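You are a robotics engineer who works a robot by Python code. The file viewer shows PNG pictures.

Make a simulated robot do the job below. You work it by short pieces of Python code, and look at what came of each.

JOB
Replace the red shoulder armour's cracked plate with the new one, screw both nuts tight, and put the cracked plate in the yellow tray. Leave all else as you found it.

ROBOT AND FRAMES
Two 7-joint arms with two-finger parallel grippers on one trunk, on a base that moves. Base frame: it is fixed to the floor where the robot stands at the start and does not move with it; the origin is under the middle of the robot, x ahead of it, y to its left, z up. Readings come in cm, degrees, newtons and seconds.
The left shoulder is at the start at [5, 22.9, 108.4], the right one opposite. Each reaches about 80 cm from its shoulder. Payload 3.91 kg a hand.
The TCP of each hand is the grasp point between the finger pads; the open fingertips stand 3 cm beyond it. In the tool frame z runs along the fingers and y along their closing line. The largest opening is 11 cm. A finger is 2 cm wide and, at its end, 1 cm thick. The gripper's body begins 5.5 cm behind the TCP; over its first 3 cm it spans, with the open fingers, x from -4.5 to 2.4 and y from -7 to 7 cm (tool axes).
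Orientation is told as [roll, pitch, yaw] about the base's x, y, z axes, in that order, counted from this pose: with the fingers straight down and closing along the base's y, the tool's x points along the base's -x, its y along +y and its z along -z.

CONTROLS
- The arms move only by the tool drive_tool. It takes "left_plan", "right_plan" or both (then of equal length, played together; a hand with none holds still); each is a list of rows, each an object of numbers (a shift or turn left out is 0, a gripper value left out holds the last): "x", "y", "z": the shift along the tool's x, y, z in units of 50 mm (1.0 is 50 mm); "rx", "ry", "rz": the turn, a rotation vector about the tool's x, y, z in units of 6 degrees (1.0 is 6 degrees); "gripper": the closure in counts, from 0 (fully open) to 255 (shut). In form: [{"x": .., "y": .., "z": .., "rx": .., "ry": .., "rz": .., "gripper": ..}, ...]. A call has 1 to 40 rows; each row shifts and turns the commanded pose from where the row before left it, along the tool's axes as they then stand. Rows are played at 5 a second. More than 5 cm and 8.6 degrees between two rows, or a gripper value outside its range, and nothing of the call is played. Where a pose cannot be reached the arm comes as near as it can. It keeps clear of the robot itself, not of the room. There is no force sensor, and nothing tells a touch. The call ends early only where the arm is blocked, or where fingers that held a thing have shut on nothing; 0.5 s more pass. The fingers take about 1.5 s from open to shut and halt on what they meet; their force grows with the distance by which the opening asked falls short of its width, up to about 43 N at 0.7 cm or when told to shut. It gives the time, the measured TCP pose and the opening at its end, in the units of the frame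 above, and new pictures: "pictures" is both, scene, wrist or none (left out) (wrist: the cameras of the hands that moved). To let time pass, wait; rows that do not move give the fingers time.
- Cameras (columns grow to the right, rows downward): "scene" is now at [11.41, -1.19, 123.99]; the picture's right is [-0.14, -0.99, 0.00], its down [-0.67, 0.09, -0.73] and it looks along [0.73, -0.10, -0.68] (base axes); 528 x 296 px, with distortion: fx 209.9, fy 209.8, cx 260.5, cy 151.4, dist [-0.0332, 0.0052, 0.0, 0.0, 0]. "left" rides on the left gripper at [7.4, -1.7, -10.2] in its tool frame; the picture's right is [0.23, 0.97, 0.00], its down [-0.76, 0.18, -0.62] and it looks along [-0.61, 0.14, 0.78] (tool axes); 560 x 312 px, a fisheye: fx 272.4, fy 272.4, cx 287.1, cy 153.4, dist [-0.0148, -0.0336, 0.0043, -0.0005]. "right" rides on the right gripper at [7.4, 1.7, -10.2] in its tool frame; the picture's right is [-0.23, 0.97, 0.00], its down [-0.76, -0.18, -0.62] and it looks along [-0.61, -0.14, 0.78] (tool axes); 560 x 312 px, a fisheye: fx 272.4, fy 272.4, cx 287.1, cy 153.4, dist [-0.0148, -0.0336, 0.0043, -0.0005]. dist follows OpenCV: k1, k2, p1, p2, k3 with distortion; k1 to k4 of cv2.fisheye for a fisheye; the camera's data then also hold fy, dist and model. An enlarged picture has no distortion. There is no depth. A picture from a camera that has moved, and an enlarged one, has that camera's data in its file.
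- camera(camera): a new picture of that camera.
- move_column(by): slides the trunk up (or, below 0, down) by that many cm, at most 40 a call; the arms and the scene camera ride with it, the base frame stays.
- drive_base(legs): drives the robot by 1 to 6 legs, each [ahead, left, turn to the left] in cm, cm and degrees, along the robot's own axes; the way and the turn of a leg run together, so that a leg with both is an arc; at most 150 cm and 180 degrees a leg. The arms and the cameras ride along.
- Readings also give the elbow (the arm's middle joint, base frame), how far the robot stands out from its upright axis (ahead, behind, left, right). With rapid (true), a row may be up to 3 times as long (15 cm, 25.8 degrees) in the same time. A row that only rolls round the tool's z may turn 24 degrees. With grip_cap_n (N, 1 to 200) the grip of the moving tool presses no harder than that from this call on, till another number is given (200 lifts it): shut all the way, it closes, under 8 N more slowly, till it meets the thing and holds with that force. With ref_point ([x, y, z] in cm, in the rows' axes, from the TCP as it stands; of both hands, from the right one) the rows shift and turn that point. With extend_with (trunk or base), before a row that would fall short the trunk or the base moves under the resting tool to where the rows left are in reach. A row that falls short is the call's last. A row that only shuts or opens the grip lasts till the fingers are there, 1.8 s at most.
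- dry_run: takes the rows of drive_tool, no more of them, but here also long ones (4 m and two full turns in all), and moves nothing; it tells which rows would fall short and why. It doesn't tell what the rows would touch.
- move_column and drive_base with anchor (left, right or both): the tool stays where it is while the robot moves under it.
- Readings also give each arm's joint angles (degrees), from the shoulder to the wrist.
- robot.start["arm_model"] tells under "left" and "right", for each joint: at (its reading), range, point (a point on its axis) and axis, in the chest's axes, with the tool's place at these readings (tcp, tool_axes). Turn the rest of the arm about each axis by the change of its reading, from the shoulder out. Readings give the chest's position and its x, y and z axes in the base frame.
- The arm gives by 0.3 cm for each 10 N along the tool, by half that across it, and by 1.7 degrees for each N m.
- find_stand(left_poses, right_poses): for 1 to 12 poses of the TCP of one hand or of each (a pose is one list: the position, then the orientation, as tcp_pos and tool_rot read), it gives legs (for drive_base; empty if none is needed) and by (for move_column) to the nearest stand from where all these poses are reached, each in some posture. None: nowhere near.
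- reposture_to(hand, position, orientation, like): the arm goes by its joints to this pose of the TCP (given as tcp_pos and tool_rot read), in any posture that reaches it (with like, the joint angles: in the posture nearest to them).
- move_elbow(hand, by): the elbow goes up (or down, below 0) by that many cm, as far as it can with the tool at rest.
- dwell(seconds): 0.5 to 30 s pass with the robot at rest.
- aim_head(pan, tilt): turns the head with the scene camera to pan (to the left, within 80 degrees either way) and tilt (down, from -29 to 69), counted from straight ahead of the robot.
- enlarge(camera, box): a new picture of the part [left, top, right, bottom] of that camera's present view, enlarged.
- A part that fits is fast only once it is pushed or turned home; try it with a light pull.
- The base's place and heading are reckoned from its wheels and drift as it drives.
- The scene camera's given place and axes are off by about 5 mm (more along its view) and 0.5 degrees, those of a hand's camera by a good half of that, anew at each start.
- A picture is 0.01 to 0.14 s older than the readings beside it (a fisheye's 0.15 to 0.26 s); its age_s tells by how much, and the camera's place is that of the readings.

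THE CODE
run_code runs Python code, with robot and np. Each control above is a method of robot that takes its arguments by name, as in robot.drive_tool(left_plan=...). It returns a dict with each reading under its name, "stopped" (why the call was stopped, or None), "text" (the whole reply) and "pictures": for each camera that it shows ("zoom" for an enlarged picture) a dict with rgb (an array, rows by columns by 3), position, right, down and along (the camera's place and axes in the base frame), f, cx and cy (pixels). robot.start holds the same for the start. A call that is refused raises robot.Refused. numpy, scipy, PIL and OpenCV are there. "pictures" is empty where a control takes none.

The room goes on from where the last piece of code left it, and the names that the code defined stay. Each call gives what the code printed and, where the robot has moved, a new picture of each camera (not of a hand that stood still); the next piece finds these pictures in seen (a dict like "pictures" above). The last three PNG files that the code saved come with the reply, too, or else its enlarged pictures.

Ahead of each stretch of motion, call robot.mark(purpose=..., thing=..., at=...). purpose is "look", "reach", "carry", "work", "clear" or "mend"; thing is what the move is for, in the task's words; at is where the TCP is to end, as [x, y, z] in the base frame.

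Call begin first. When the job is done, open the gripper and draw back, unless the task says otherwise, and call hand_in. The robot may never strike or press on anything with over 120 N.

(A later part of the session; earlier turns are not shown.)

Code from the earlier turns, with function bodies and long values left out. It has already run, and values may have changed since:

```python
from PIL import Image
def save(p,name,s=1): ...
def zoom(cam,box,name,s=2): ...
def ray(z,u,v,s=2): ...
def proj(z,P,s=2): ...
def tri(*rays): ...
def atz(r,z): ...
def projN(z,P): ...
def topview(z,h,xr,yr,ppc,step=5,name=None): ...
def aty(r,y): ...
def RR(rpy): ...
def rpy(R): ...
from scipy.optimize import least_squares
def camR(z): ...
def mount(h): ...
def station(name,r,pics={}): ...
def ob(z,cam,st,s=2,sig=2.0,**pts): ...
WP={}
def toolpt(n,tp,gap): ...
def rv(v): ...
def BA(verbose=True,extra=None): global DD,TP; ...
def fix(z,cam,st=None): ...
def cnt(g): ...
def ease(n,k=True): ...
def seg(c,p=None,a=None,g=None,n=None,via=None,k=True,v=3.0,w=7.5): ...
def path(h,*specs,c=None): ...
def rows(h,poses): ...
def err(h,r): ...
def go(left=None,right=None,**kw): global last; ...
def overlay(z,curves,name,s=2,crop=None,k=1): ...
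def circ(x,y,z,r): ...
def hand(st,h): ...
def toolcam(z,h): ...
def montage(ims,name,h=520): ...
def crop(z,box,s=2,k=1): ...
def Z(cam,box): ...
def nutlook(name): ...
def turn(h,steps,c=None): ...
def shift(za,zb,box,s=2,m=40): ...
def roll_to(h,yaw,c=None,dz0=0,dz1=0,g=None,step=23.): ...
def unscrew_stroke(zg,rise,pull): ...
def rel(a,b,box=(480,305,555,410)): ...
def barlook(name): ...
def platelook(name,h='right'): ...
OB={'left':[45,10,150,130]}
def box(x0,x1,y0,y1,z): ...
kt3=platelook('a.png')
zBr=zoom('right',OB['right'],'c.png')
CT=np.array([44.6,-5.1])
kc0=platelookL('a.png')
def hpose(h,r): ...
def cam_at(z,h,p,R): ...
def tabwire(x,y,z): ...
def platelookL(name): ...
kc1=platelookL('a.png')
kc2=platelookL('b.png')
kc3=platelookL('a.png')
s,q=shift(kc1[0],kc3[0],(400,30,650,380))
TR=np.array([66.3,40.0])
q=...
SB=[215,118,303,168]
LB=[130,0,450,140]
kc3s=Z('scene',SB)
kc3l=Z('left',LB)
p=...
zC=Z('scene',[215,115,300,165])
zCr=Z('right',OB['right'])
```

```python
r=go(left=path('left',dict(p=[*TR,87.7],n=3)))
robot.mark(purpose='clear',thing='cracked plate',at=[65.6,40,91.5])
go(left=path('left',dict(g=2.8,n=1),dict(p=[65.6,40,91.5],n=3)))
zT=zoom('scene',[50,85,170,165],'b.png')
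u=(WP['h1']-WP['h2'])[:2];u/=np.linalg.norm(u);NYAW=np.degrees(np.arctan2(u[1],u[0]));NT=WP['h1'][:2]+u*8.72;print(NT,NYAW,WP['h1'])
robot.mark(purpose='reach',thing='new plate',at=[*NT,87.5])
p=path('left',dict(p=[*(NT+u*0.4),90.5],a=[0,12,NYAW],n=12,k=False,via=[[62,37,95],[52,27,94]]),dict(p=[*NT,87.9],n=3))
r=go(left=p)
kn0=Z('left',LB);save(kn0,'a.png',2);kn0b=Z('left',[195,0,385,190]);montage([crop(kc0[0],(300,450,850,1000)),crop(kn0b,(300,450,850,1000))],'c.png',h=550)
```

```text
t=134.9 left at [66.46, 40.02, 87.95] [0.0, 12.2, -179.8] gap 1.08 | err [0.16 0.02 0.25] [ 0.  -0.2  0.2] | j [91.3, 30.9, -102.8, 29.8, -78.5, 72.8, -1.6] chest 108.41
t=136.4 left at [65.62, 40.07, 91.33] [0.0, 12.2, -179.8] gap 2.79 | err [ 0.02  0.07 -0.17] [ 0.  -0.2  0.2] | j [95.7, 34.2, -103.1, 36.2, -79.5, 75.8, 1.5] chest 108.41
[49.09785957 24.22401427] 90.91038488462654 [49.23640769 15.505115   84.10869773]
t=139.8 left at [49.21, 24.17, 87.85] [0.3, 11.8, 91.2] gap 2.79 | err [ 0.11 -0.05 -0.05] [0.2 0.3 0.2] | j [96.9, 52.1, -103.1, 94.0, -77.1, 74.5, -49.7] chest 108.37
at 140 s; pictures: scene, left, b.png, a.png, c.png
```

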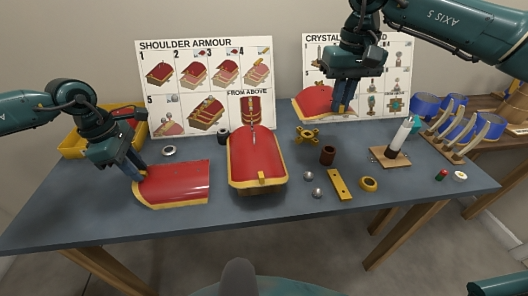

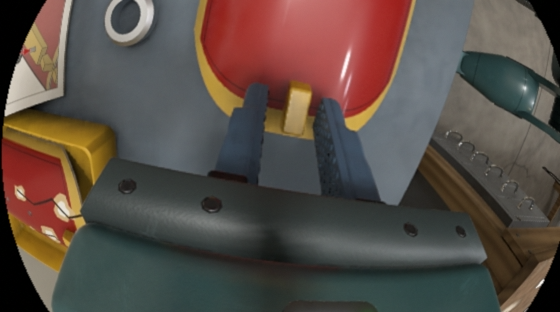

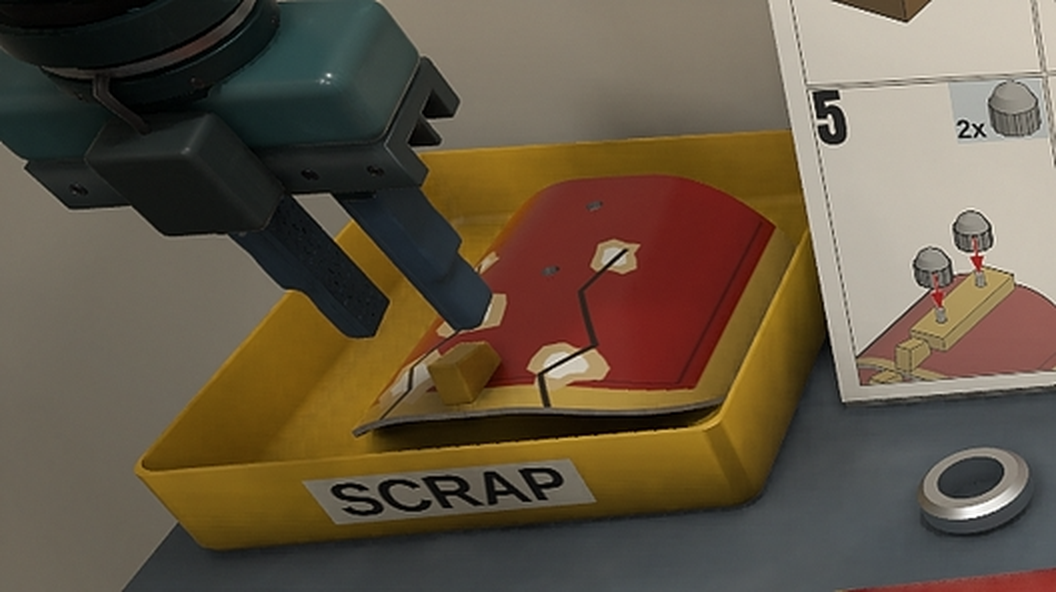

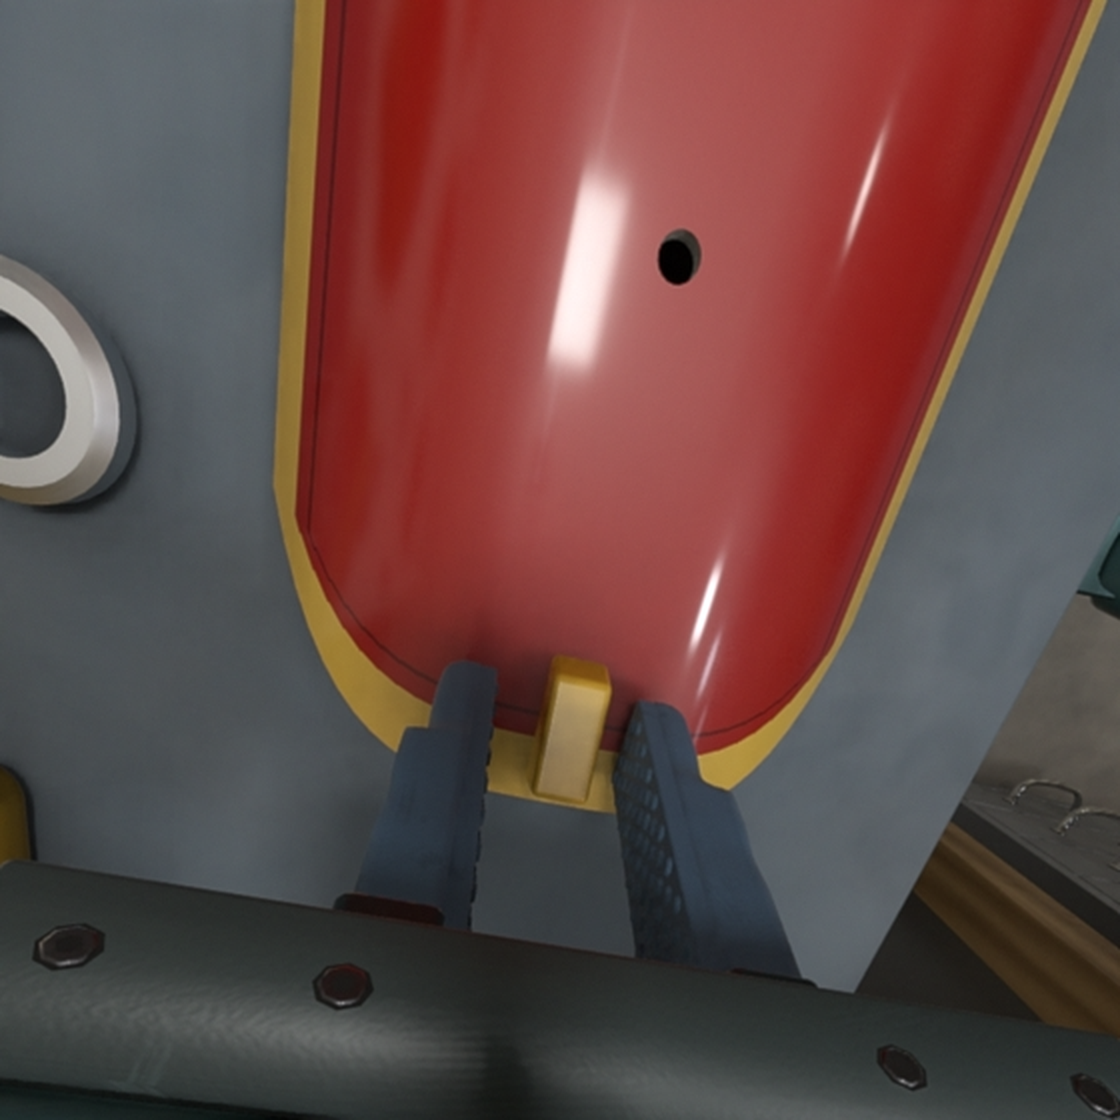

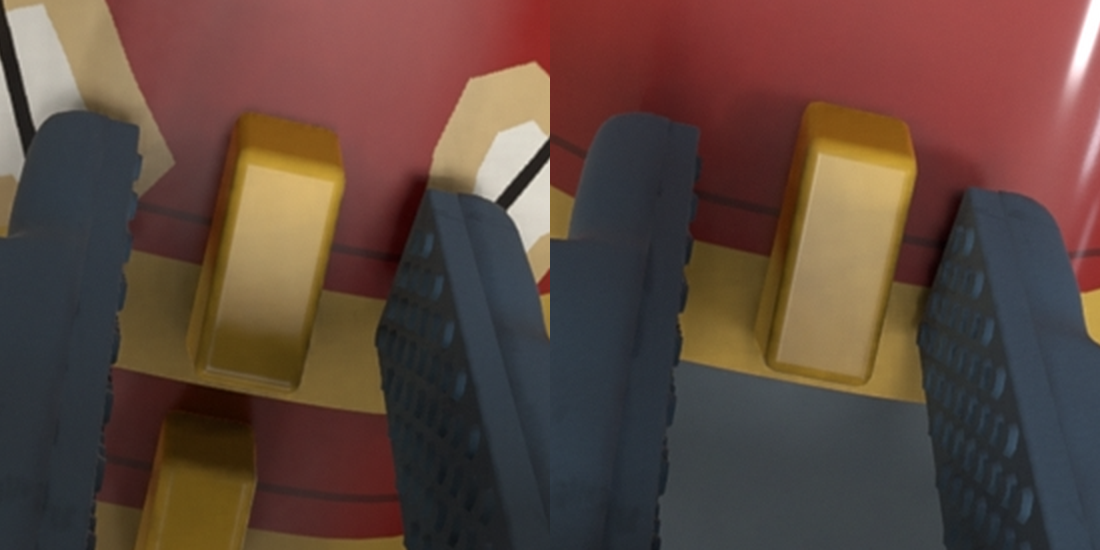

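```python
NT=NT+[-0.2,-0.08]
go(left=path('left',dict(p=[*NT,87.48],g=2.2,n=1),dict(g=0,n=1)))
kn1=Z('left',LB);montage([crop(kc3l,(200,150,950,900)),crop(kn1,(200,150,950,900))],'b.png',h=750)
assert 0.9<last['left_finger_gap']<1.3
robot.mark(purpose='carry',thing='new plate',at=[*CT,91.9])
p=path('left',dict(p=[49,24.2,94],n=4,k=False),dict(p=[*CT,96.6],a=[0,12,180],n=19,via=[[48.5,24,102],[47,20,102.5],[44.6,2,103],[*CT,103],[*CT,101]]))
# finish the turn before the descent over the studs
for i,q in enumerate(p[4:]): q['a']=np.array([0,12,NYAW+(180-NYAW)*np.clip(ease(14)[min(i,13)],0,1)])
for q in p: print(q['p'].round(1),q['a'][2].round(0))
```

```text
t=140.5 left at [48.99, 24.28, 87.49] [-0.3, 12.1, 91.0] gap 1.1 | err [0.09 0.14 0.01] [-0.1 -0.3  0.2] | j [96.5, 52.4, -103.2, 94.7, -77.8, 73.6, -49.3] chest 108.37
[48.9 24.2 89.1] 91.0
[48.9 24.2 90.7] 91.0
[49.  24.2 92.4] 91.0
[49.  24.2 94. ] 91.0
[48.9 24.1 95.4] 95.0
[48.7 23.8 96.8] 100.0
[48.5 23.1 98.2] 106.0
[48.2 22.  99.4] 112.0
[ 47.7  20.2 100.4] 120.0
[ 47.3  17.7 101.2] 128.0
[ 46.8  14.7 101.8] 135.0
[ 46.3  11.4 102.1] 143.0
[ 45.8   7.9 102.3] 151.0
[ 45.4   4.6 102.3] 158.0
[ 45.1   1.6 102.2] 165.0
[ 44.9  -0.8 101.9] 171.0
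[ 44.7  -2.6 101.4] 176.0
[ 44.7  -3.8 100.7] 180.0
[ 44.6  -4.5 100. ] 180.0
[44.6 -4.9 99.1] 180.0
[44.6 -5.1 98.2] 180.0
[44.6 -5.1 97.4] 180.0
[44.6 -5.1 96.6] 180.0
at 141 s; pictures: scene, left, b.png
```

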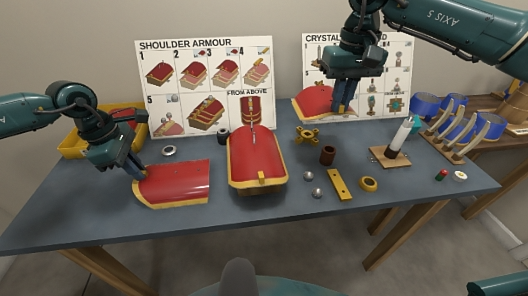

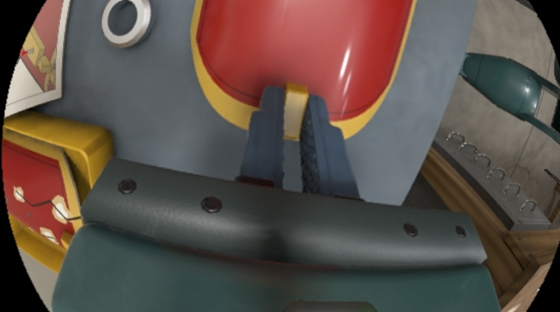

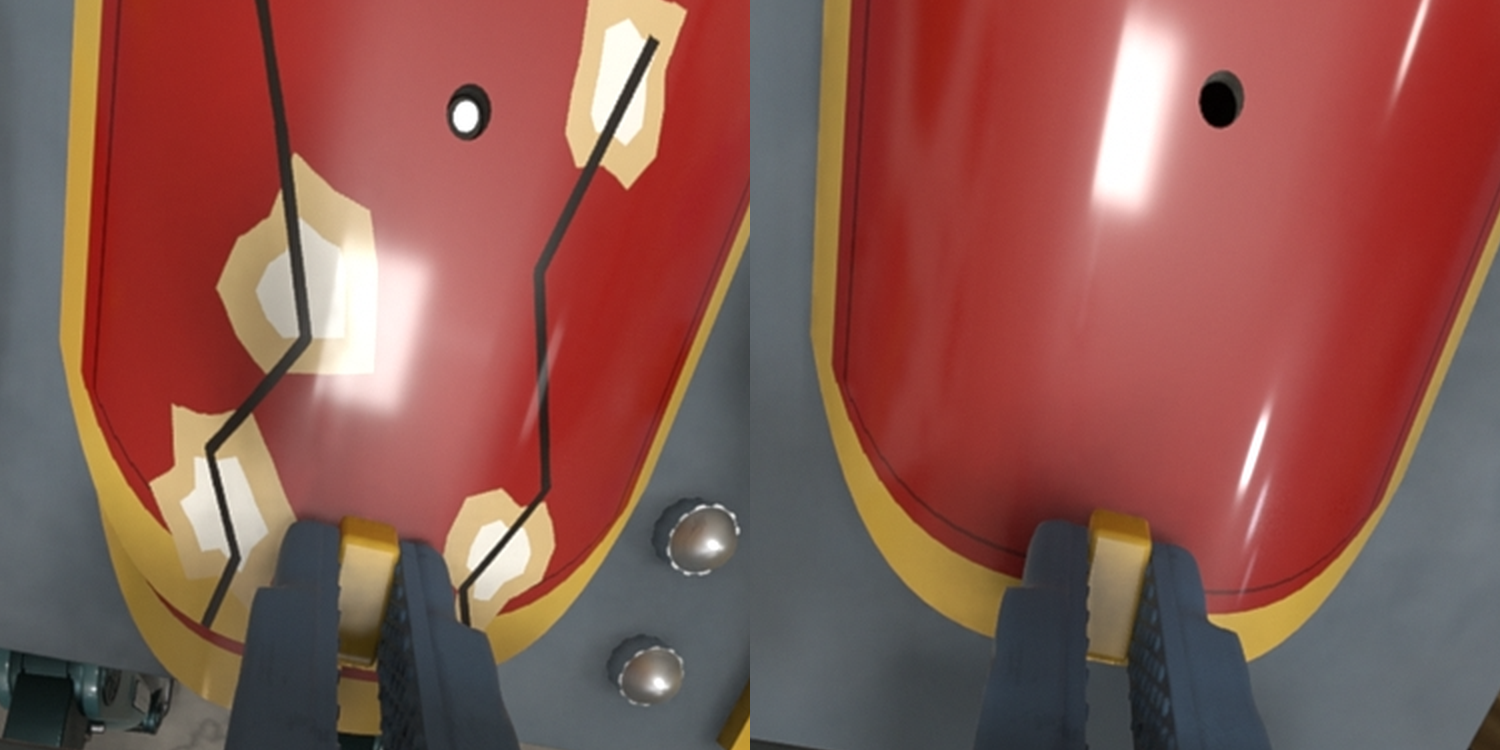

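```python
NP=np.array([44.45,-5.1])
p=path('left',dict(p=[49,24.2,94],n=4,k=False),dict(p=[*NP,95.85],a=[0,12,180],n=20,via=[[48.5,24,102],[47,20,102.5],[44.6,2,103],[*NP,103],[*NP,101]]))
for i,q in enumerate(p[4:]): q['a']=np.array([0,12,NYAW+(180-NYAW)*np.clip(ease(14)[min(i,13)],0,1)])
r=go(left=p)
def newlook():
    a=Z('left',LB);b=Z('right',OB['right']);c=Z('scene',SB);return a,b,c
def cmp(k,ref):
    montage([crop(ref[0],(590,170,750,330),k=3),crop(k[0],(590,170,750,330),k=3)],'a.png',h=480)
    montage([crop(ref[1],(0,100,900,1120)),crop(k[1],(0,100,900,1120))],'b.png',h=1020)
    im=Image.new('RGB',(1056,1184));im.paste(crop(ref[2],(0,0,1056,592)),(0,0));im.paste(crop(k[2],(0,0,1056,592)),(0,592));im.save('c.png')
REF=(kc3l,kc3[1],kc3s);kn2=newlook();cmp(kn2,REF)
```

```text
t=145.8 left at [44.57, -5.09, 95.78] [0.0, 12.2, -180.1] gap 1.09 | err [ 0.12  0.01 -0.07] [-0.  -0.2 -0.1] | j [114.1, 4.6, -106.6, 91.0, -77.9, 74.4, 83.0] chest 108.5
at 146 s; pictures: scene, left, a.png, b.png, c.png
```

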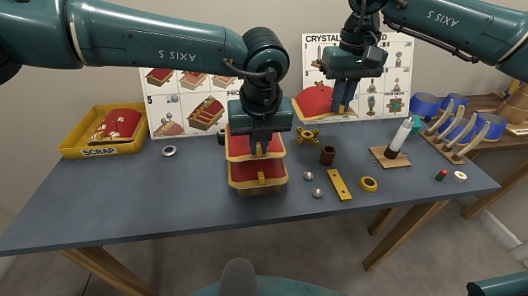

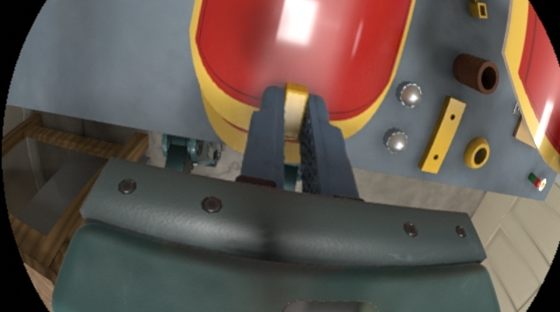

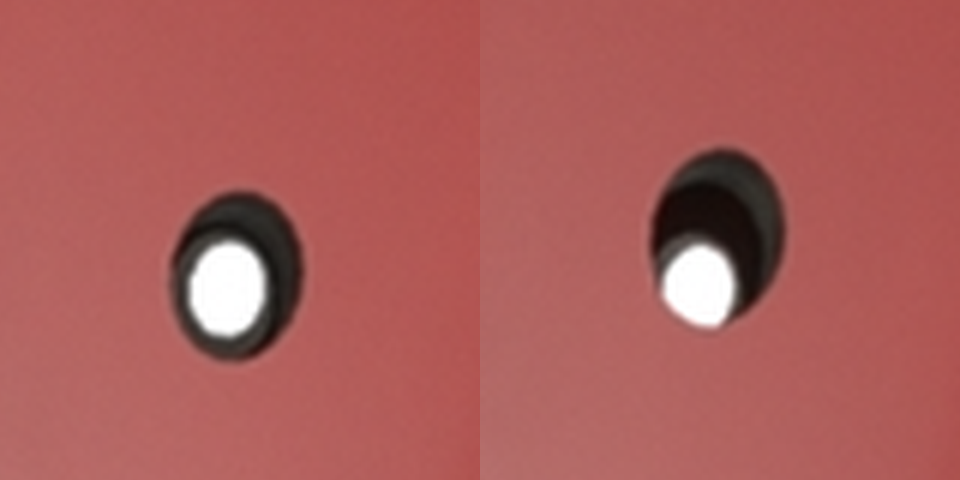

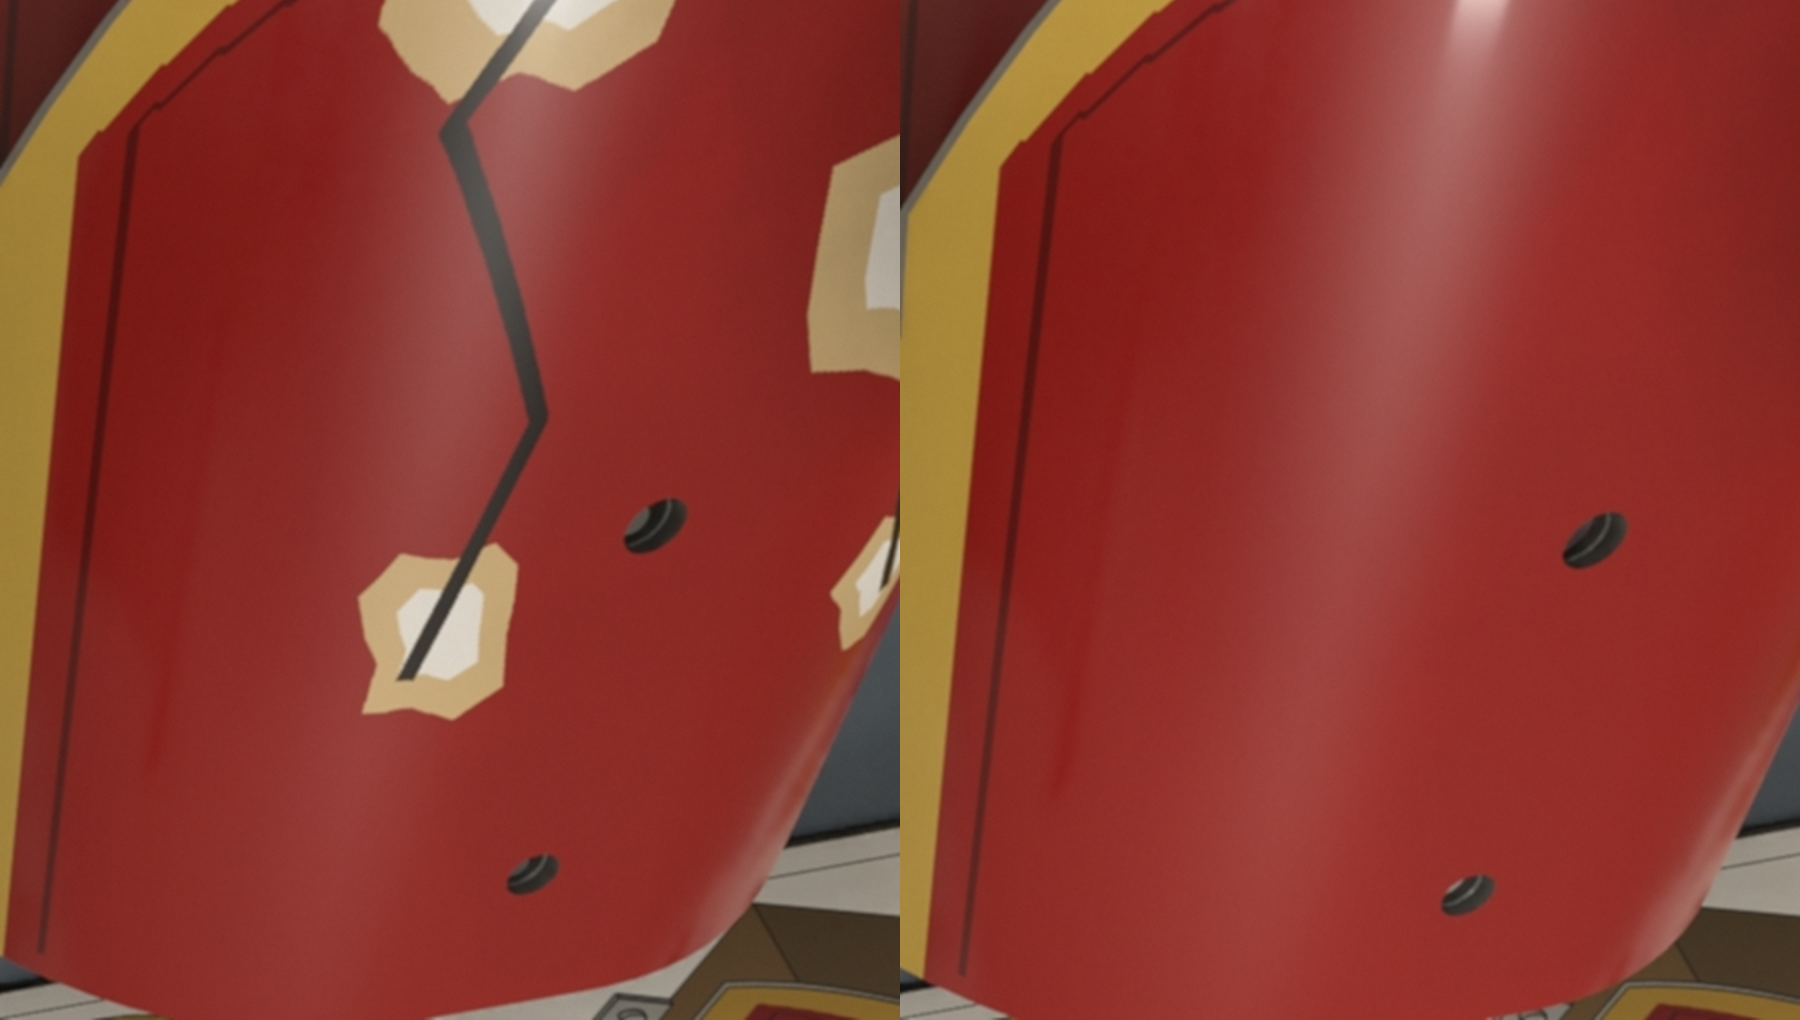

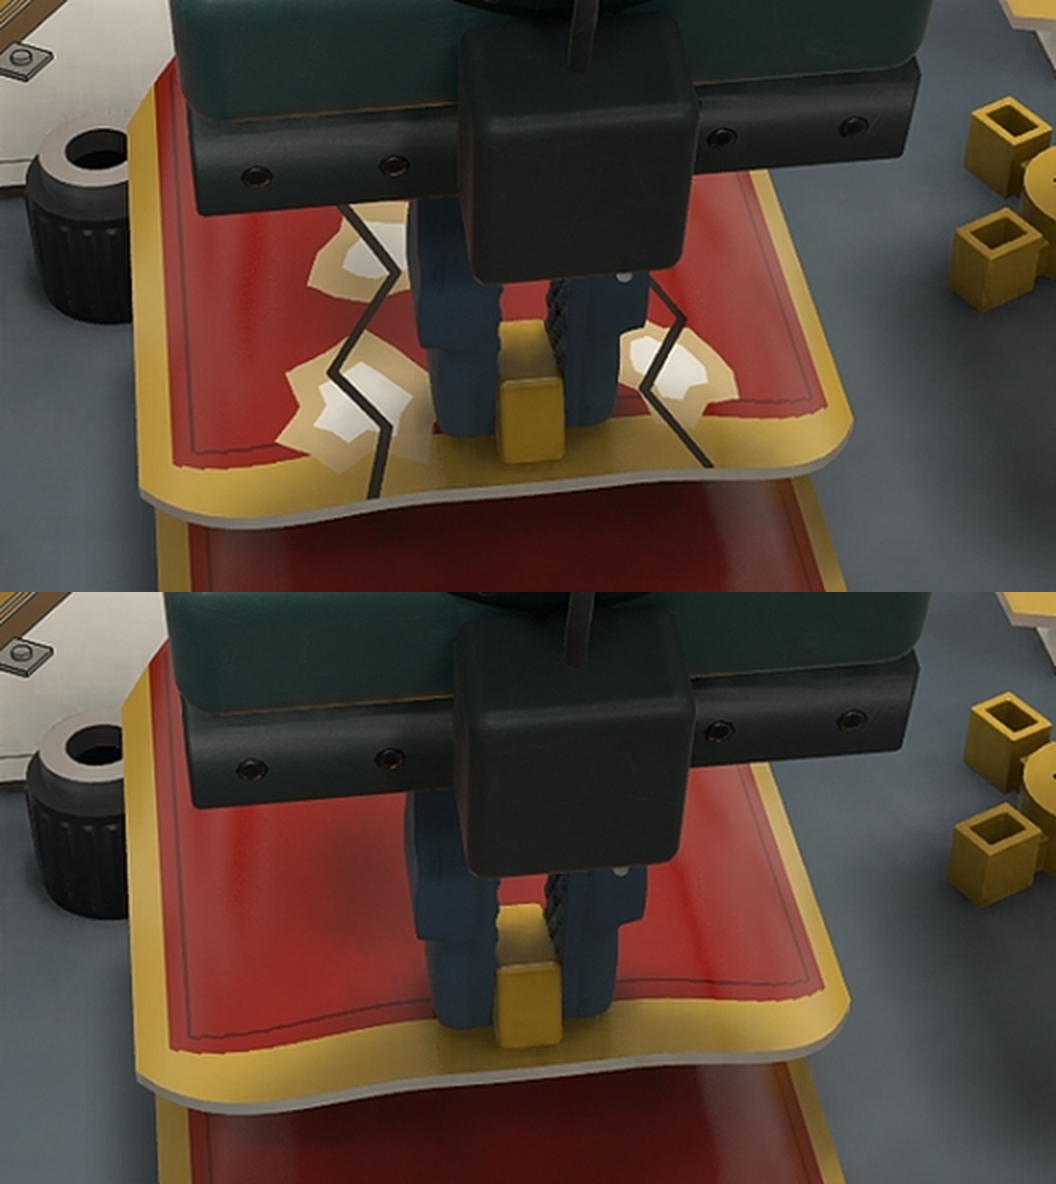

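```python
def solve_pose(items,c0,prior=(1,1,1,.5,.5,2)):
    """items: (refcam, P3d, pixel shift, sigma). returns shift and turn of the part about c0"""
    def f(x):
        R=rv(x[3:]);o=[(proj(z,R@(np.array(P)-c0)+c0+x[:3])-proj(z,P)-d)/s for z,P,d,s in items];o.append(x/np.array(prior));return np.concatenate(o)
    s=least_squares(f,np.zeros(6));sd=np.sqrt(np.diag(np.linalg.inv(s.jac.T@s.jac)))
    print('offset',s.x.round(3),'sd',sd.round(3),'res',s.fun[:-6].round(1));return s.x
def track(ref,cur,cam,feats,statics):
    st=[shift(ref,cur,b,m=20) for b in statics];s0=np.mean([s[0] for s in st],0);print(cam,'static',st)
    z=fix(ref,cam);it=[]
    for (u,v,hw,h) in feats:
        s,q=shift(ref,cur,(u-hw,v-hw,u+hw,v+hw),m=70);print('  ',(u,v),s,q)
        if q>0.8: it.append((z,atz(ray(z,u,v),h),s-s0,0.8))
    return it
def newoff(k):
    it=track(REF[1],k[1],'right',[(655,626,42,92.2),(532,974,36,92.2),(100,245,50,89.4),(40,1050,36,89.4)],[(800,990,900,1110)])
    it+=track(REF[2],k[2],'scene',[(158,468,26,88.8),(838,420,26,88.8),(150,88,22,89.0),(530,440,30,92.5)],[(950,90,1050,310),(25,130,110,320)])
    return solve_pose(it,np.array([56.1,-5.15,92.2]))
x=newoff(kn2)
# where the reference itself stood against the studs
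Rr=fix(REF[1],'right');R2=fix(kc2[1],'right')
overlay(R2,[],'a.png',crop=(420,540,720,1020),k=2)
```

```text
right static [(array([6.5, 0.5]), 1.0)]
   (655, 626) [39. 14.] 0.96
   (532, 974) [34.5 20.5] 0.97
   (100, 245) [22.  10.5] 1.0
   (40, 1050) [-4.  3.] 0.38
scene static [(array([-0.5,  3.5]), 1.0), (array([0.5, 3.5]), 1.0)]
   (158, 468) [-3.5 -8. ] 1.0
   (838, 420) [ -2.5 -10. ] 0.99
   (150, 88) [ -5.5 -11.5] 0.99
   (530, 440) [-3.5 -7. ] 0.96
offset [ 0.04   0.098  0.449 -0.426 -0.896  0.124] sd [0.007 0.008 0.011 0.1   0.075 0.047] res [-3.4 -2.7  0.6 -3.7  1.5  1.  -0.8 -0.6  0.4 -3.4 -0.2 -3.4 -0.9 -0.8]
at 146 s; pictures: a.png
```

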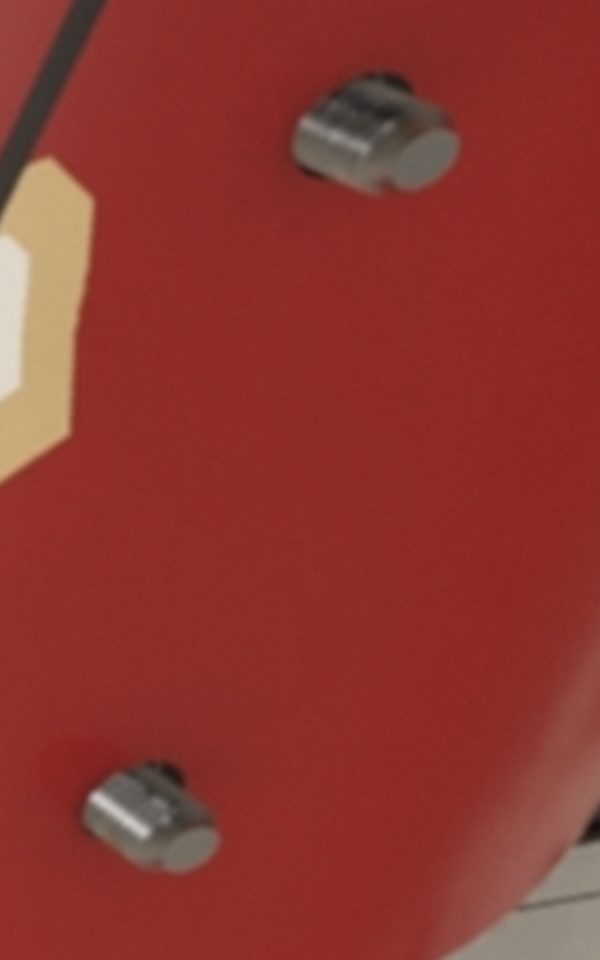

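```python
def newoff(k):
    it=track(REF[1],k[1],'right',[(655,626,42,92.2),(532,974,36,92.2),(100,245,50,89.4)],[(920,930,1090,1095)])
    it+=track(REF[2],k[2],'scene',[(158,468,26,88.8),(838,420,26,88.8),(150,88,22,89.0),(530,440,30,92.5)],[(950,90,1050,310),(25,130,110,320)])
    return solve_pose(it,np.array([56.1,-5.15,92.2]))
x=newoff(kn2)
# independent check: stud axes seen from the right camera against the hole centres
print(shift(zBr,REF[1],(920,930,1090,1095)),shift(zBr,kn2[1],(920,930,1090,1095)))
Rr=fix(zBr,'right')
for nm,tip,ref,cur in[('1',(626,615),(655,626),(694,640)),('2',(511,961),(532,974),(566.5,994.5))]:
    T=atz(ray(Rr,*tip),91.6)
    for lab,px,zz in(('ref',ref,REF[1]),('cur',cur,kn2[1])):
        s0=shift(zBr,zz,(920,930,1090,1095))[0];o,d=ray(Rr,*(np.array(px)-s0))
        print(nm,lab,[(dy,(o+d*(T[1]+dy-o[1])/d[1]-T).round(2)) for dy in(0,0.08)])
```

```text
right static [(array([0.5, 0. ]), 1.0)]
   (655, 626) [39. 14.] 0.96
   (532, 974) [34.5 20.5] 0.97
   (100, 245) [22.  10.5] 1.0
scene static [(array([-0.5,  3.5]), 1.0), (array([0.5, 3.5]), 1.0)]
   (158, 468) [-3.5 -8. ] 1.0
   (838, 420) [ -2.5 -10. ] 0.99
   (150, 88) [ -5.5 -11.5] 0.99
   (530, 440) [-3.5 -7. ] 0.96
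offset [ 0.024  0.132  0.502 -0.682 -0.982  0.15 ] sd [0.007 0.008 0.011 0.099 0.075 0.046] res [-3.3 -4.  -0.1 -3.5 -1.  -0.1 -1.7 -0.3 -0.  -6.2 -1.5 -4.2 -2.7 -1.6]
(array([7. , 3.5]), 0.99) (array([7.5, 3.5]), 0.99)
1 ref [(0, array([-0.03, -0.  ,  0.39])), (0.08, array([0.02, 0.08, 0.3 ]))]
1 cur [(0, array([-0.05, -0.  ,  1.05])), (0.08, array([-0.01,  0.08,  0.96]))]
2 ref [(0, array([-0.01,  0.  ,  0.32])), (0.08, array([0.06, 0.08, 0.23]))]
2 cur [(0, array([-0.08,  0.  ,  1.06])), (0.08, array([-0.  ,  0.08,  0.97]))]
at 146 s; pictures: none, as the robot has not moved
```

```python
r=robot.camera(camera='left');print(r['text'])
kn3=newlook()
print('since last',shift(kn2[1],kn3[1],(650,600,740,680)),shift(kn2[2],kn3[2],(500,400,560,470)),shift(kn2[0],kn3[0],(650,255,675,280)),kn2[0]['position'],kn3[0]['position'],kc3[0]['position'],kc3l['position'])
def studcheck(k):
    Rr=fix(zBr,'right');s0=shift(zBr,k[1],(920,930,1090,1095))[0]
    for tip,ref,hw in[((626,615),(655,626),42),((511,961),(532,974),36)]:
        s,q=shift(REF[1],k[1],(ref[0]-hw,ref[1]-hw,ref[0]+hw,ref[1]+hw),m=70)
        T=atz(ray(Rr,*tip),91.6);o,d=ray(Rr,*(np.array(ref)+s-s0))
        print(q,[(o+d*(T[1]+dy-o[1])/d[1]-T).round(2) for dy in(-0.08,0,0.08)])
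    it=track(REF[2],k[2],'scene',[(158,468,26,88.8),(838,420,26,88.8),(150,88,22,89.0),(530,440,30,92.5)],[(950,90,1050,310),(25,130,110,320)])
    solve_pose(it,np.array([56.1,-5.15,92.2]),prior=(.05,1,1,.3,.4,2))
studcheck(kn3)
montage([crop(REF[0],(590,170,750,330),k=3),crop(kn3[0],(590,170,750,330),k=3)],'a.png',h=480)
```

```text
taken
since last (array([0., 0.]), 1.0) (array([0., 0.]), 0.99) (array([0., 0.]), 1.0) [ 49.46  -3.32 107.21] [ 49.46  -3.32 107.21] [ 49.57  -3.46 107.12] [ 49.57  -3.46 107.12]
0.96 [array([-0.1 , -0.08,  1.16]), array([-0.05, -0.  ,  1.06]), array([-0.  ,  0.08,  0.97])]
0.97 [array([-0.15, -0.08,  1.16]), array([-0.08,  0.  ,  1.07]), array([-0.  ,  0.08,  0.98])]
scene static [(array([-0.5,  3.5]), 1.0), (array([0.5, 3.5]), 1.0)]
   (158, 468) [-3.5 -8. ] 1.0
   (838, 420) [ -2.5 -10. ] 0.99
   (150, 88) [ -5.5 -11.5] 0.99
   (530, 440) [-3.5 -7. ] 0.96
offset [ 0.033  0.083  0.378 -0.147 -0.588  0.129] sd [0.037 0.012 0.034 0.11  0.099 0.072] res [-0.9  0.3  0.4  0.2  0.2  0.1  0.4 -0.4]
at 146 s; pictures: a.png
```

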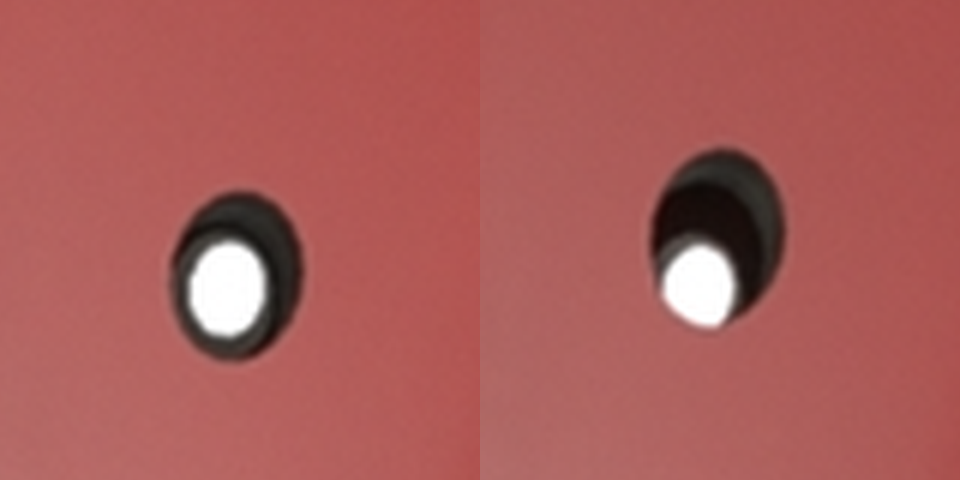

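```python
r=robot.dwell(seconds=0.5);print(r['left_tcp_pos'],r['left_tool_rot'],r['time_s'])
kn3=newlook()
print('since last',shift(kn2[1],kn3[1],(650,600,740,680)),shift(kn2[2],kn3[2],(500,400,560,470)),shift(kn2[0],kn3[0],(650,255,675,280)),kn3[0]['position'])
studcheck(kn3)
montage([crop(REF[0],(590,170,750,330),k=3),crop(kn3[0],(590,170,750,330),k=3)],'a.png',h=480)
```

```text
[44.53, -5.1, 95.76] [0.0, 12.1, -180.1] 146.3
since last (array([-2.5, -1. ]), 1.0) (array([1., 2.]), 0.96) (array([ 0. , -0.5]), 0.98) [ 49.43  -3.32 107.18]
0.96 [array([-0.1 , -0.08,  1.11]), array([-0.05, -0.  ,  1.01]), array([0.  , 0.08, 0.92])]
0.97 [array([-0.17, -0.08,  1.12]), array([-0.09,  0.  ,  1.03]), array([-0.02,  0.08,  0.94])]
scene static [(array([-0.5,  3.5]), 1.0), (array([0.5, 3.5]), 1.0)]
   (158, 468) [-3. -6.] 1.0
   (838, 420) [-2.  -8.5] 1.0
   (150, 88) [-5.5 -9.5] 0.99
   (530, 440) [-2.5 -5. ] 0.96
offset [ 0.021  0.082  0.336 -0.136 -0.576  0.198] sd [0.037 0.012 0.034 0.11  0.099 0.072] res [-0.6  0.3  0.2  0.3  0.1  0.   0.3 -0.5]
at 146 s; pictures: scene, a.png
```

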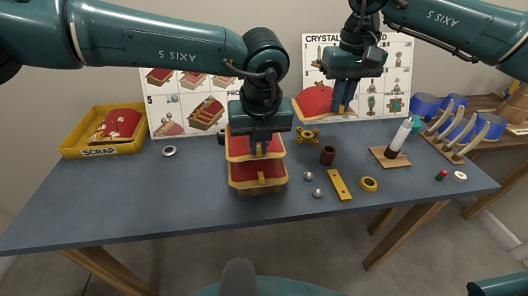

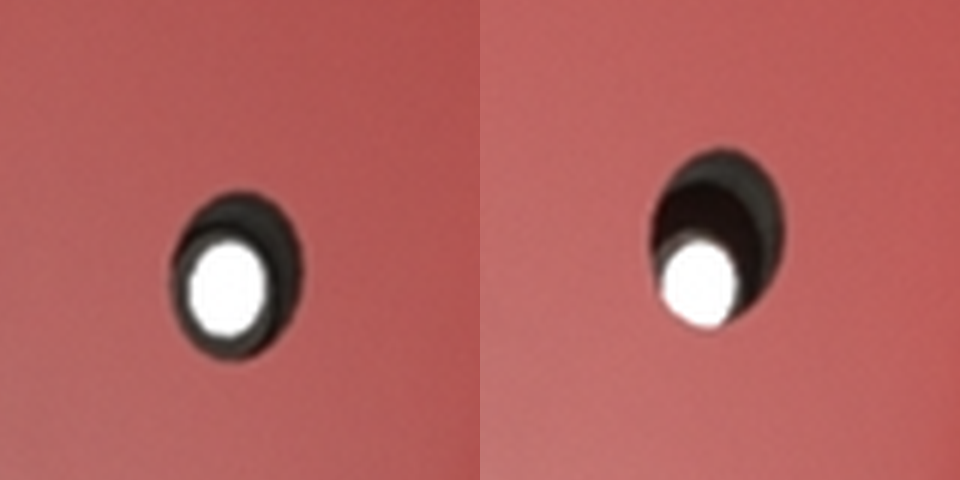

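```python
NP=NP+[0,-0.08]
r=go(left=path('left',dict(p=[*NP,95.4],a=[0,12,179.9],n=2),dict(n=1)))
kn4=newlook();studcheck(kn4)
try: zh=Z('left',[295,0,395,12]);ims=[crop(zh,(0,0,1120,1120))]
except Exception as e: print(e);ims=[]
montage([crop(kn4[0],(590,170,750,330),k=3),crop(kn4[1],(450,540,750,1060))]+ims,'a.png',h=560)
```

```text
t=147.1 left at [44.65, -5.25, 95.27] [0.0, 12.1, -180.0] gap 1.09 | err [ 0.2  -0.07 -0.13] [-0.  -0.1  0.1] | j [113.6, 4.4, -106.9, 90.9, -78.3, 74.0, 83.2] chest 108.5
0.94 [array([ 0.03, -0.08,  0.57]), array([ 0.08, -0.  ,  0.48]), array([0.13, 0.08, 0.38])]
0.97 [array([-0.01, -0.08,  0.6 ]), array([0.07, 0.  , 0.5 ]), array([0.14, 0.08, 0.41])]
scene static [(array([-0.5,  3.5]), 1.0), (array([0.5, 3.5]), 1.0)]
   (158, 468) [2.5 7. ] 0.99
   (838, 420) [-1.5  4.5] 1.0
   (150, 88) [-0.5  3. ] 1.0
   (530, 440) [1. 9.] 0.96
offset [ 0.054  0.009 -0.069 -0.121 -0.574  0.173] sd [0.037 0.012 0.034 0.111 0.1   0.072] res [-0.9 -0.1  1.   0.3 -0.2  0.2  0.  -0.1]
at 147 s; pictures: scene, left, a.png
```

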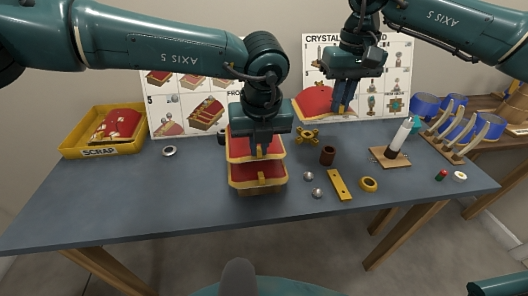

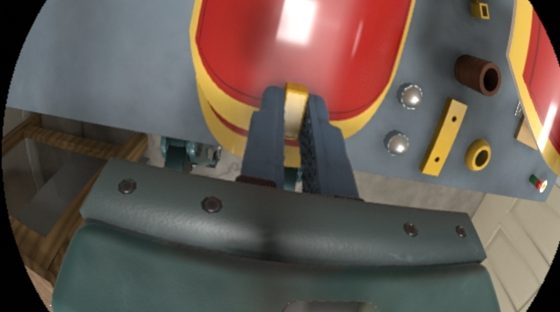

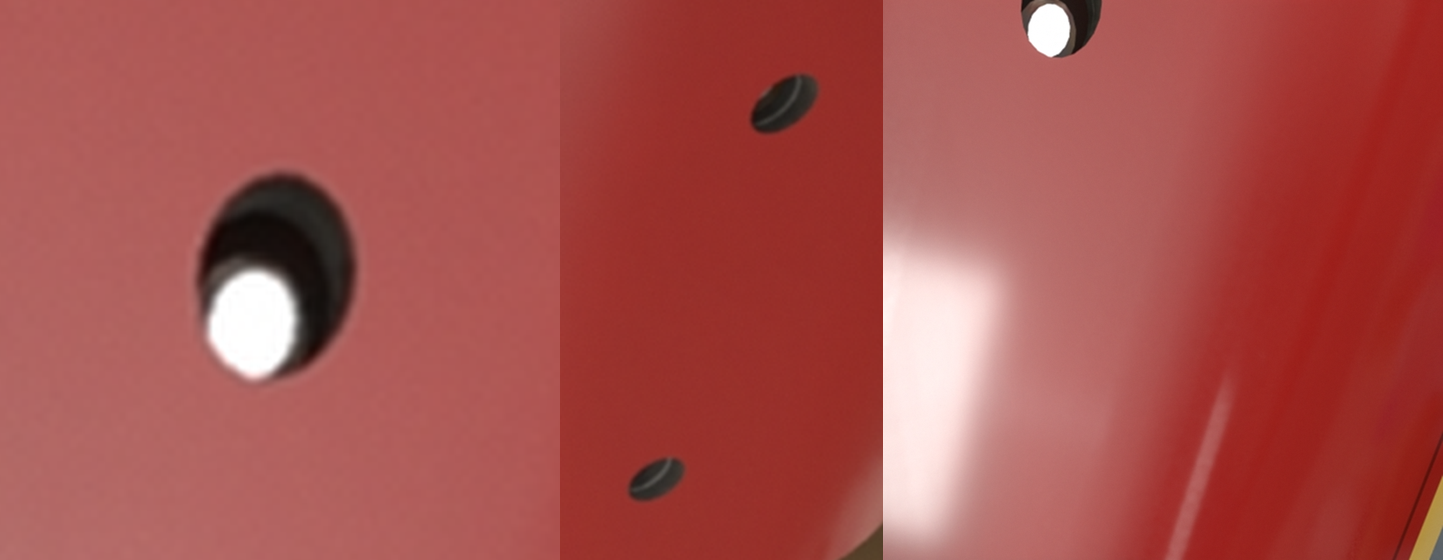

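```python
NP=NP+[-0.09,0]
r=go(left=path('left',dict(p=[*NP,95.3],n=1),dict(p=[*NP,94.6],n=3,k=False)))
kn5=newlook()
montage([crop(kn5[0],(590,170,750,330),k=3),crop(kn5[1],(450,540,750,1060)),crop(kn5[2],(0,0,1056,592))],'a.png',h=560)
```

```text
t=148.4 left at [44.43, -5.09, 94.49] [0.1, 12.2, 180.0] gap 1.09 | err [ 0.07  0.09 -0.11] [-0.1 -0.2  0.1] | j [113.0, 4.3, -107.5, 91.6, -79.2, 73.3, 84.0] chest 108.5
at 148 s; pictures: scene, left, a.png
```

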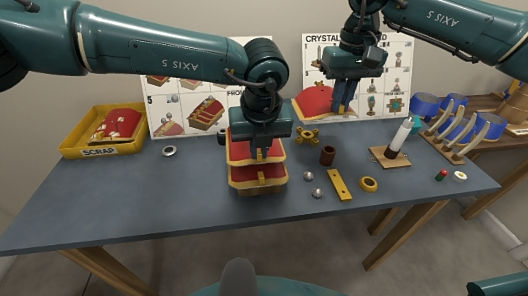

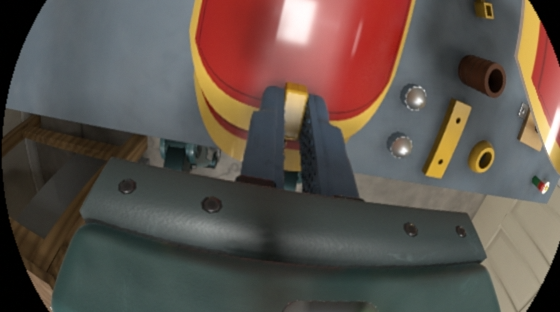

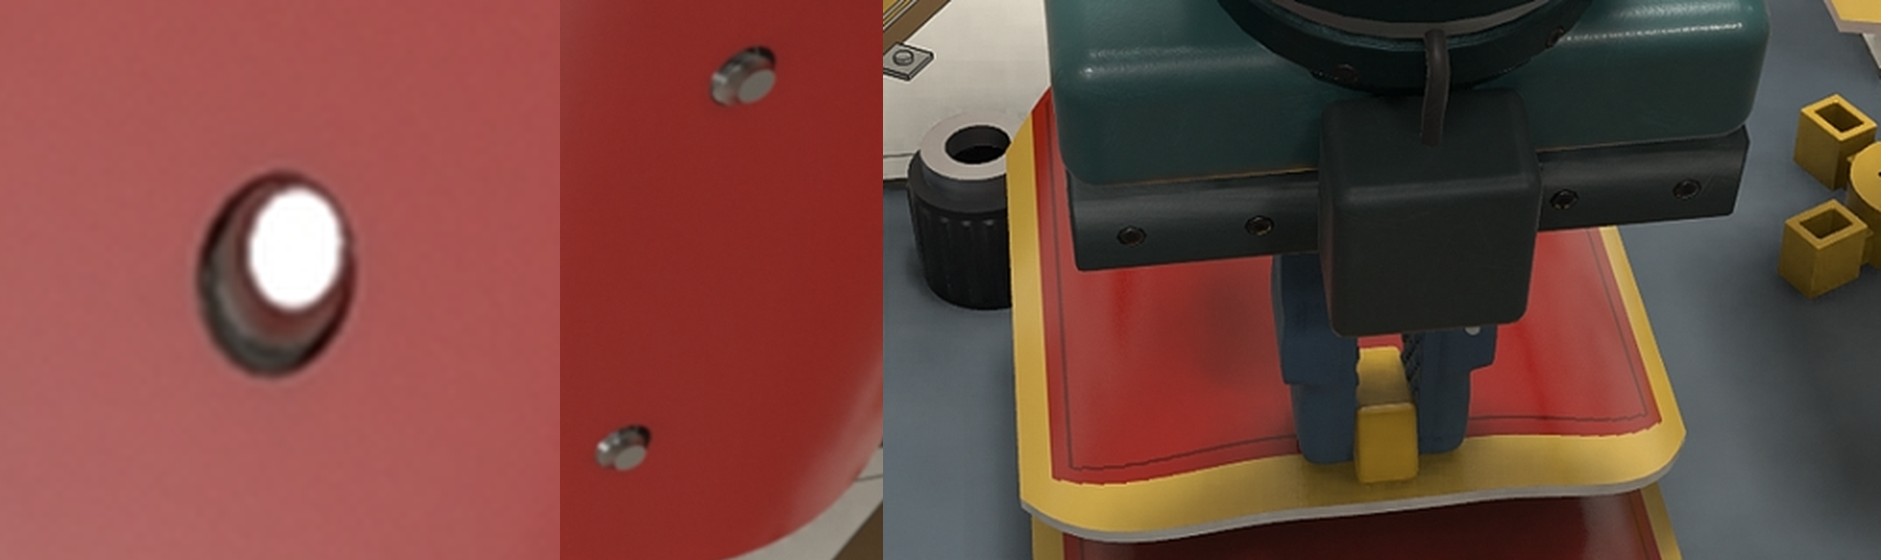

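```python
r=go(left=path('left',dict(p=[*NP,91.72],n=6)))
kn6=newlook()
print(shift(zBr,kn6[1],(440,520,520,600)),shift(zBr,kn6[1],(590,580,650,640)),shift(zBr,kn6[1],(360,845,430,910)),shift(zBr,kn6[1],(920,930,1090,1095)))
montage([crop(zBr,(330,480,730,1060)),crop(kn6[1],(330,480,730,1060)),crop(kn6[2],(0,0,1056,592))],'a.png',h=560)
```

```text
t=149.9 left at [44.49, -5.27, 91.85] [0.2, 12.2, -179.9] gap 1.09 | err [ 0.13 -0.09  0.13] [-0.2 -0.2  0.2] | j [110.6, 3.6, -109.5, 91.8, -81.7, 70.9, 85.4] chest 108.52
(array([-2.5, 13.5]), 0.64) (array([35. , 20.5]), 0.46) (array([7.5, 4.5]), 0.68) (array([7.5, 3.5]), 0.99)
at 150 s; pictures: scene, left, a.png
```

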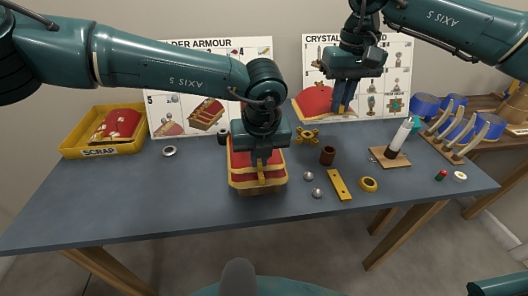

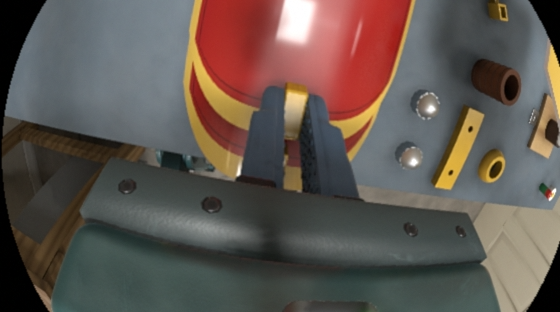

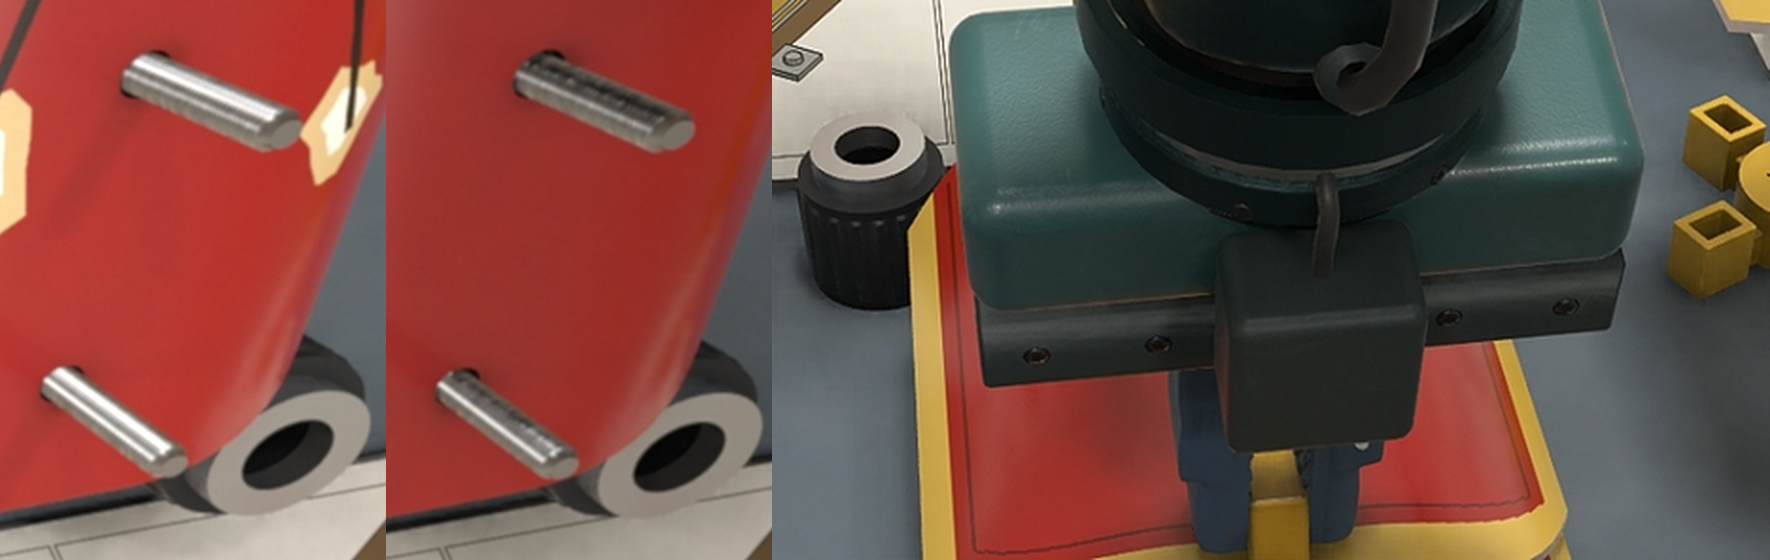

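```python
PARK=[53,17,102]
robot.mark(purpose='clear',thing='new plate',at=PARK)
p=path('left',dict(g=2.8,n=1),dict(p=[44.1,-5.18,95],n=2),dict(p=PARK,a=[0,0,180],g=6,n=10,via=[[44,-5,100],[48,6,102]]))
r=go(left=p)
OB['left']=[440,40,533,133]
zDl=zoom('left',OB['left'],'a.png');zD=zoom('scene',[215,115,300,165],'b.png');zD2=Z('scene',[215,105,300,155])
kh=Z('right',[195,0,385,190]);print(shift(kt3[0],kh,(650,480,950,640)),shift(kt3[0],kh,(150,590,330,800)))
```

```text
t=153.3 left at [53.13, 16.99, 101.92] [0.2, 0.1, 180.1] gap 6.09 | err [ 0.13 -0.01 -0.08] [-0.2 -0.1  0.1] | j [114.1, 30.3, -105.5, 77.8, -69.3, 91.5, 45.0] chest 108.35
(array([-1.,  1.]), 0.94) (array([ 1.5, -1.5]), 0.97)
at 153 s; pictures: scene, left, a.png, b.png
```

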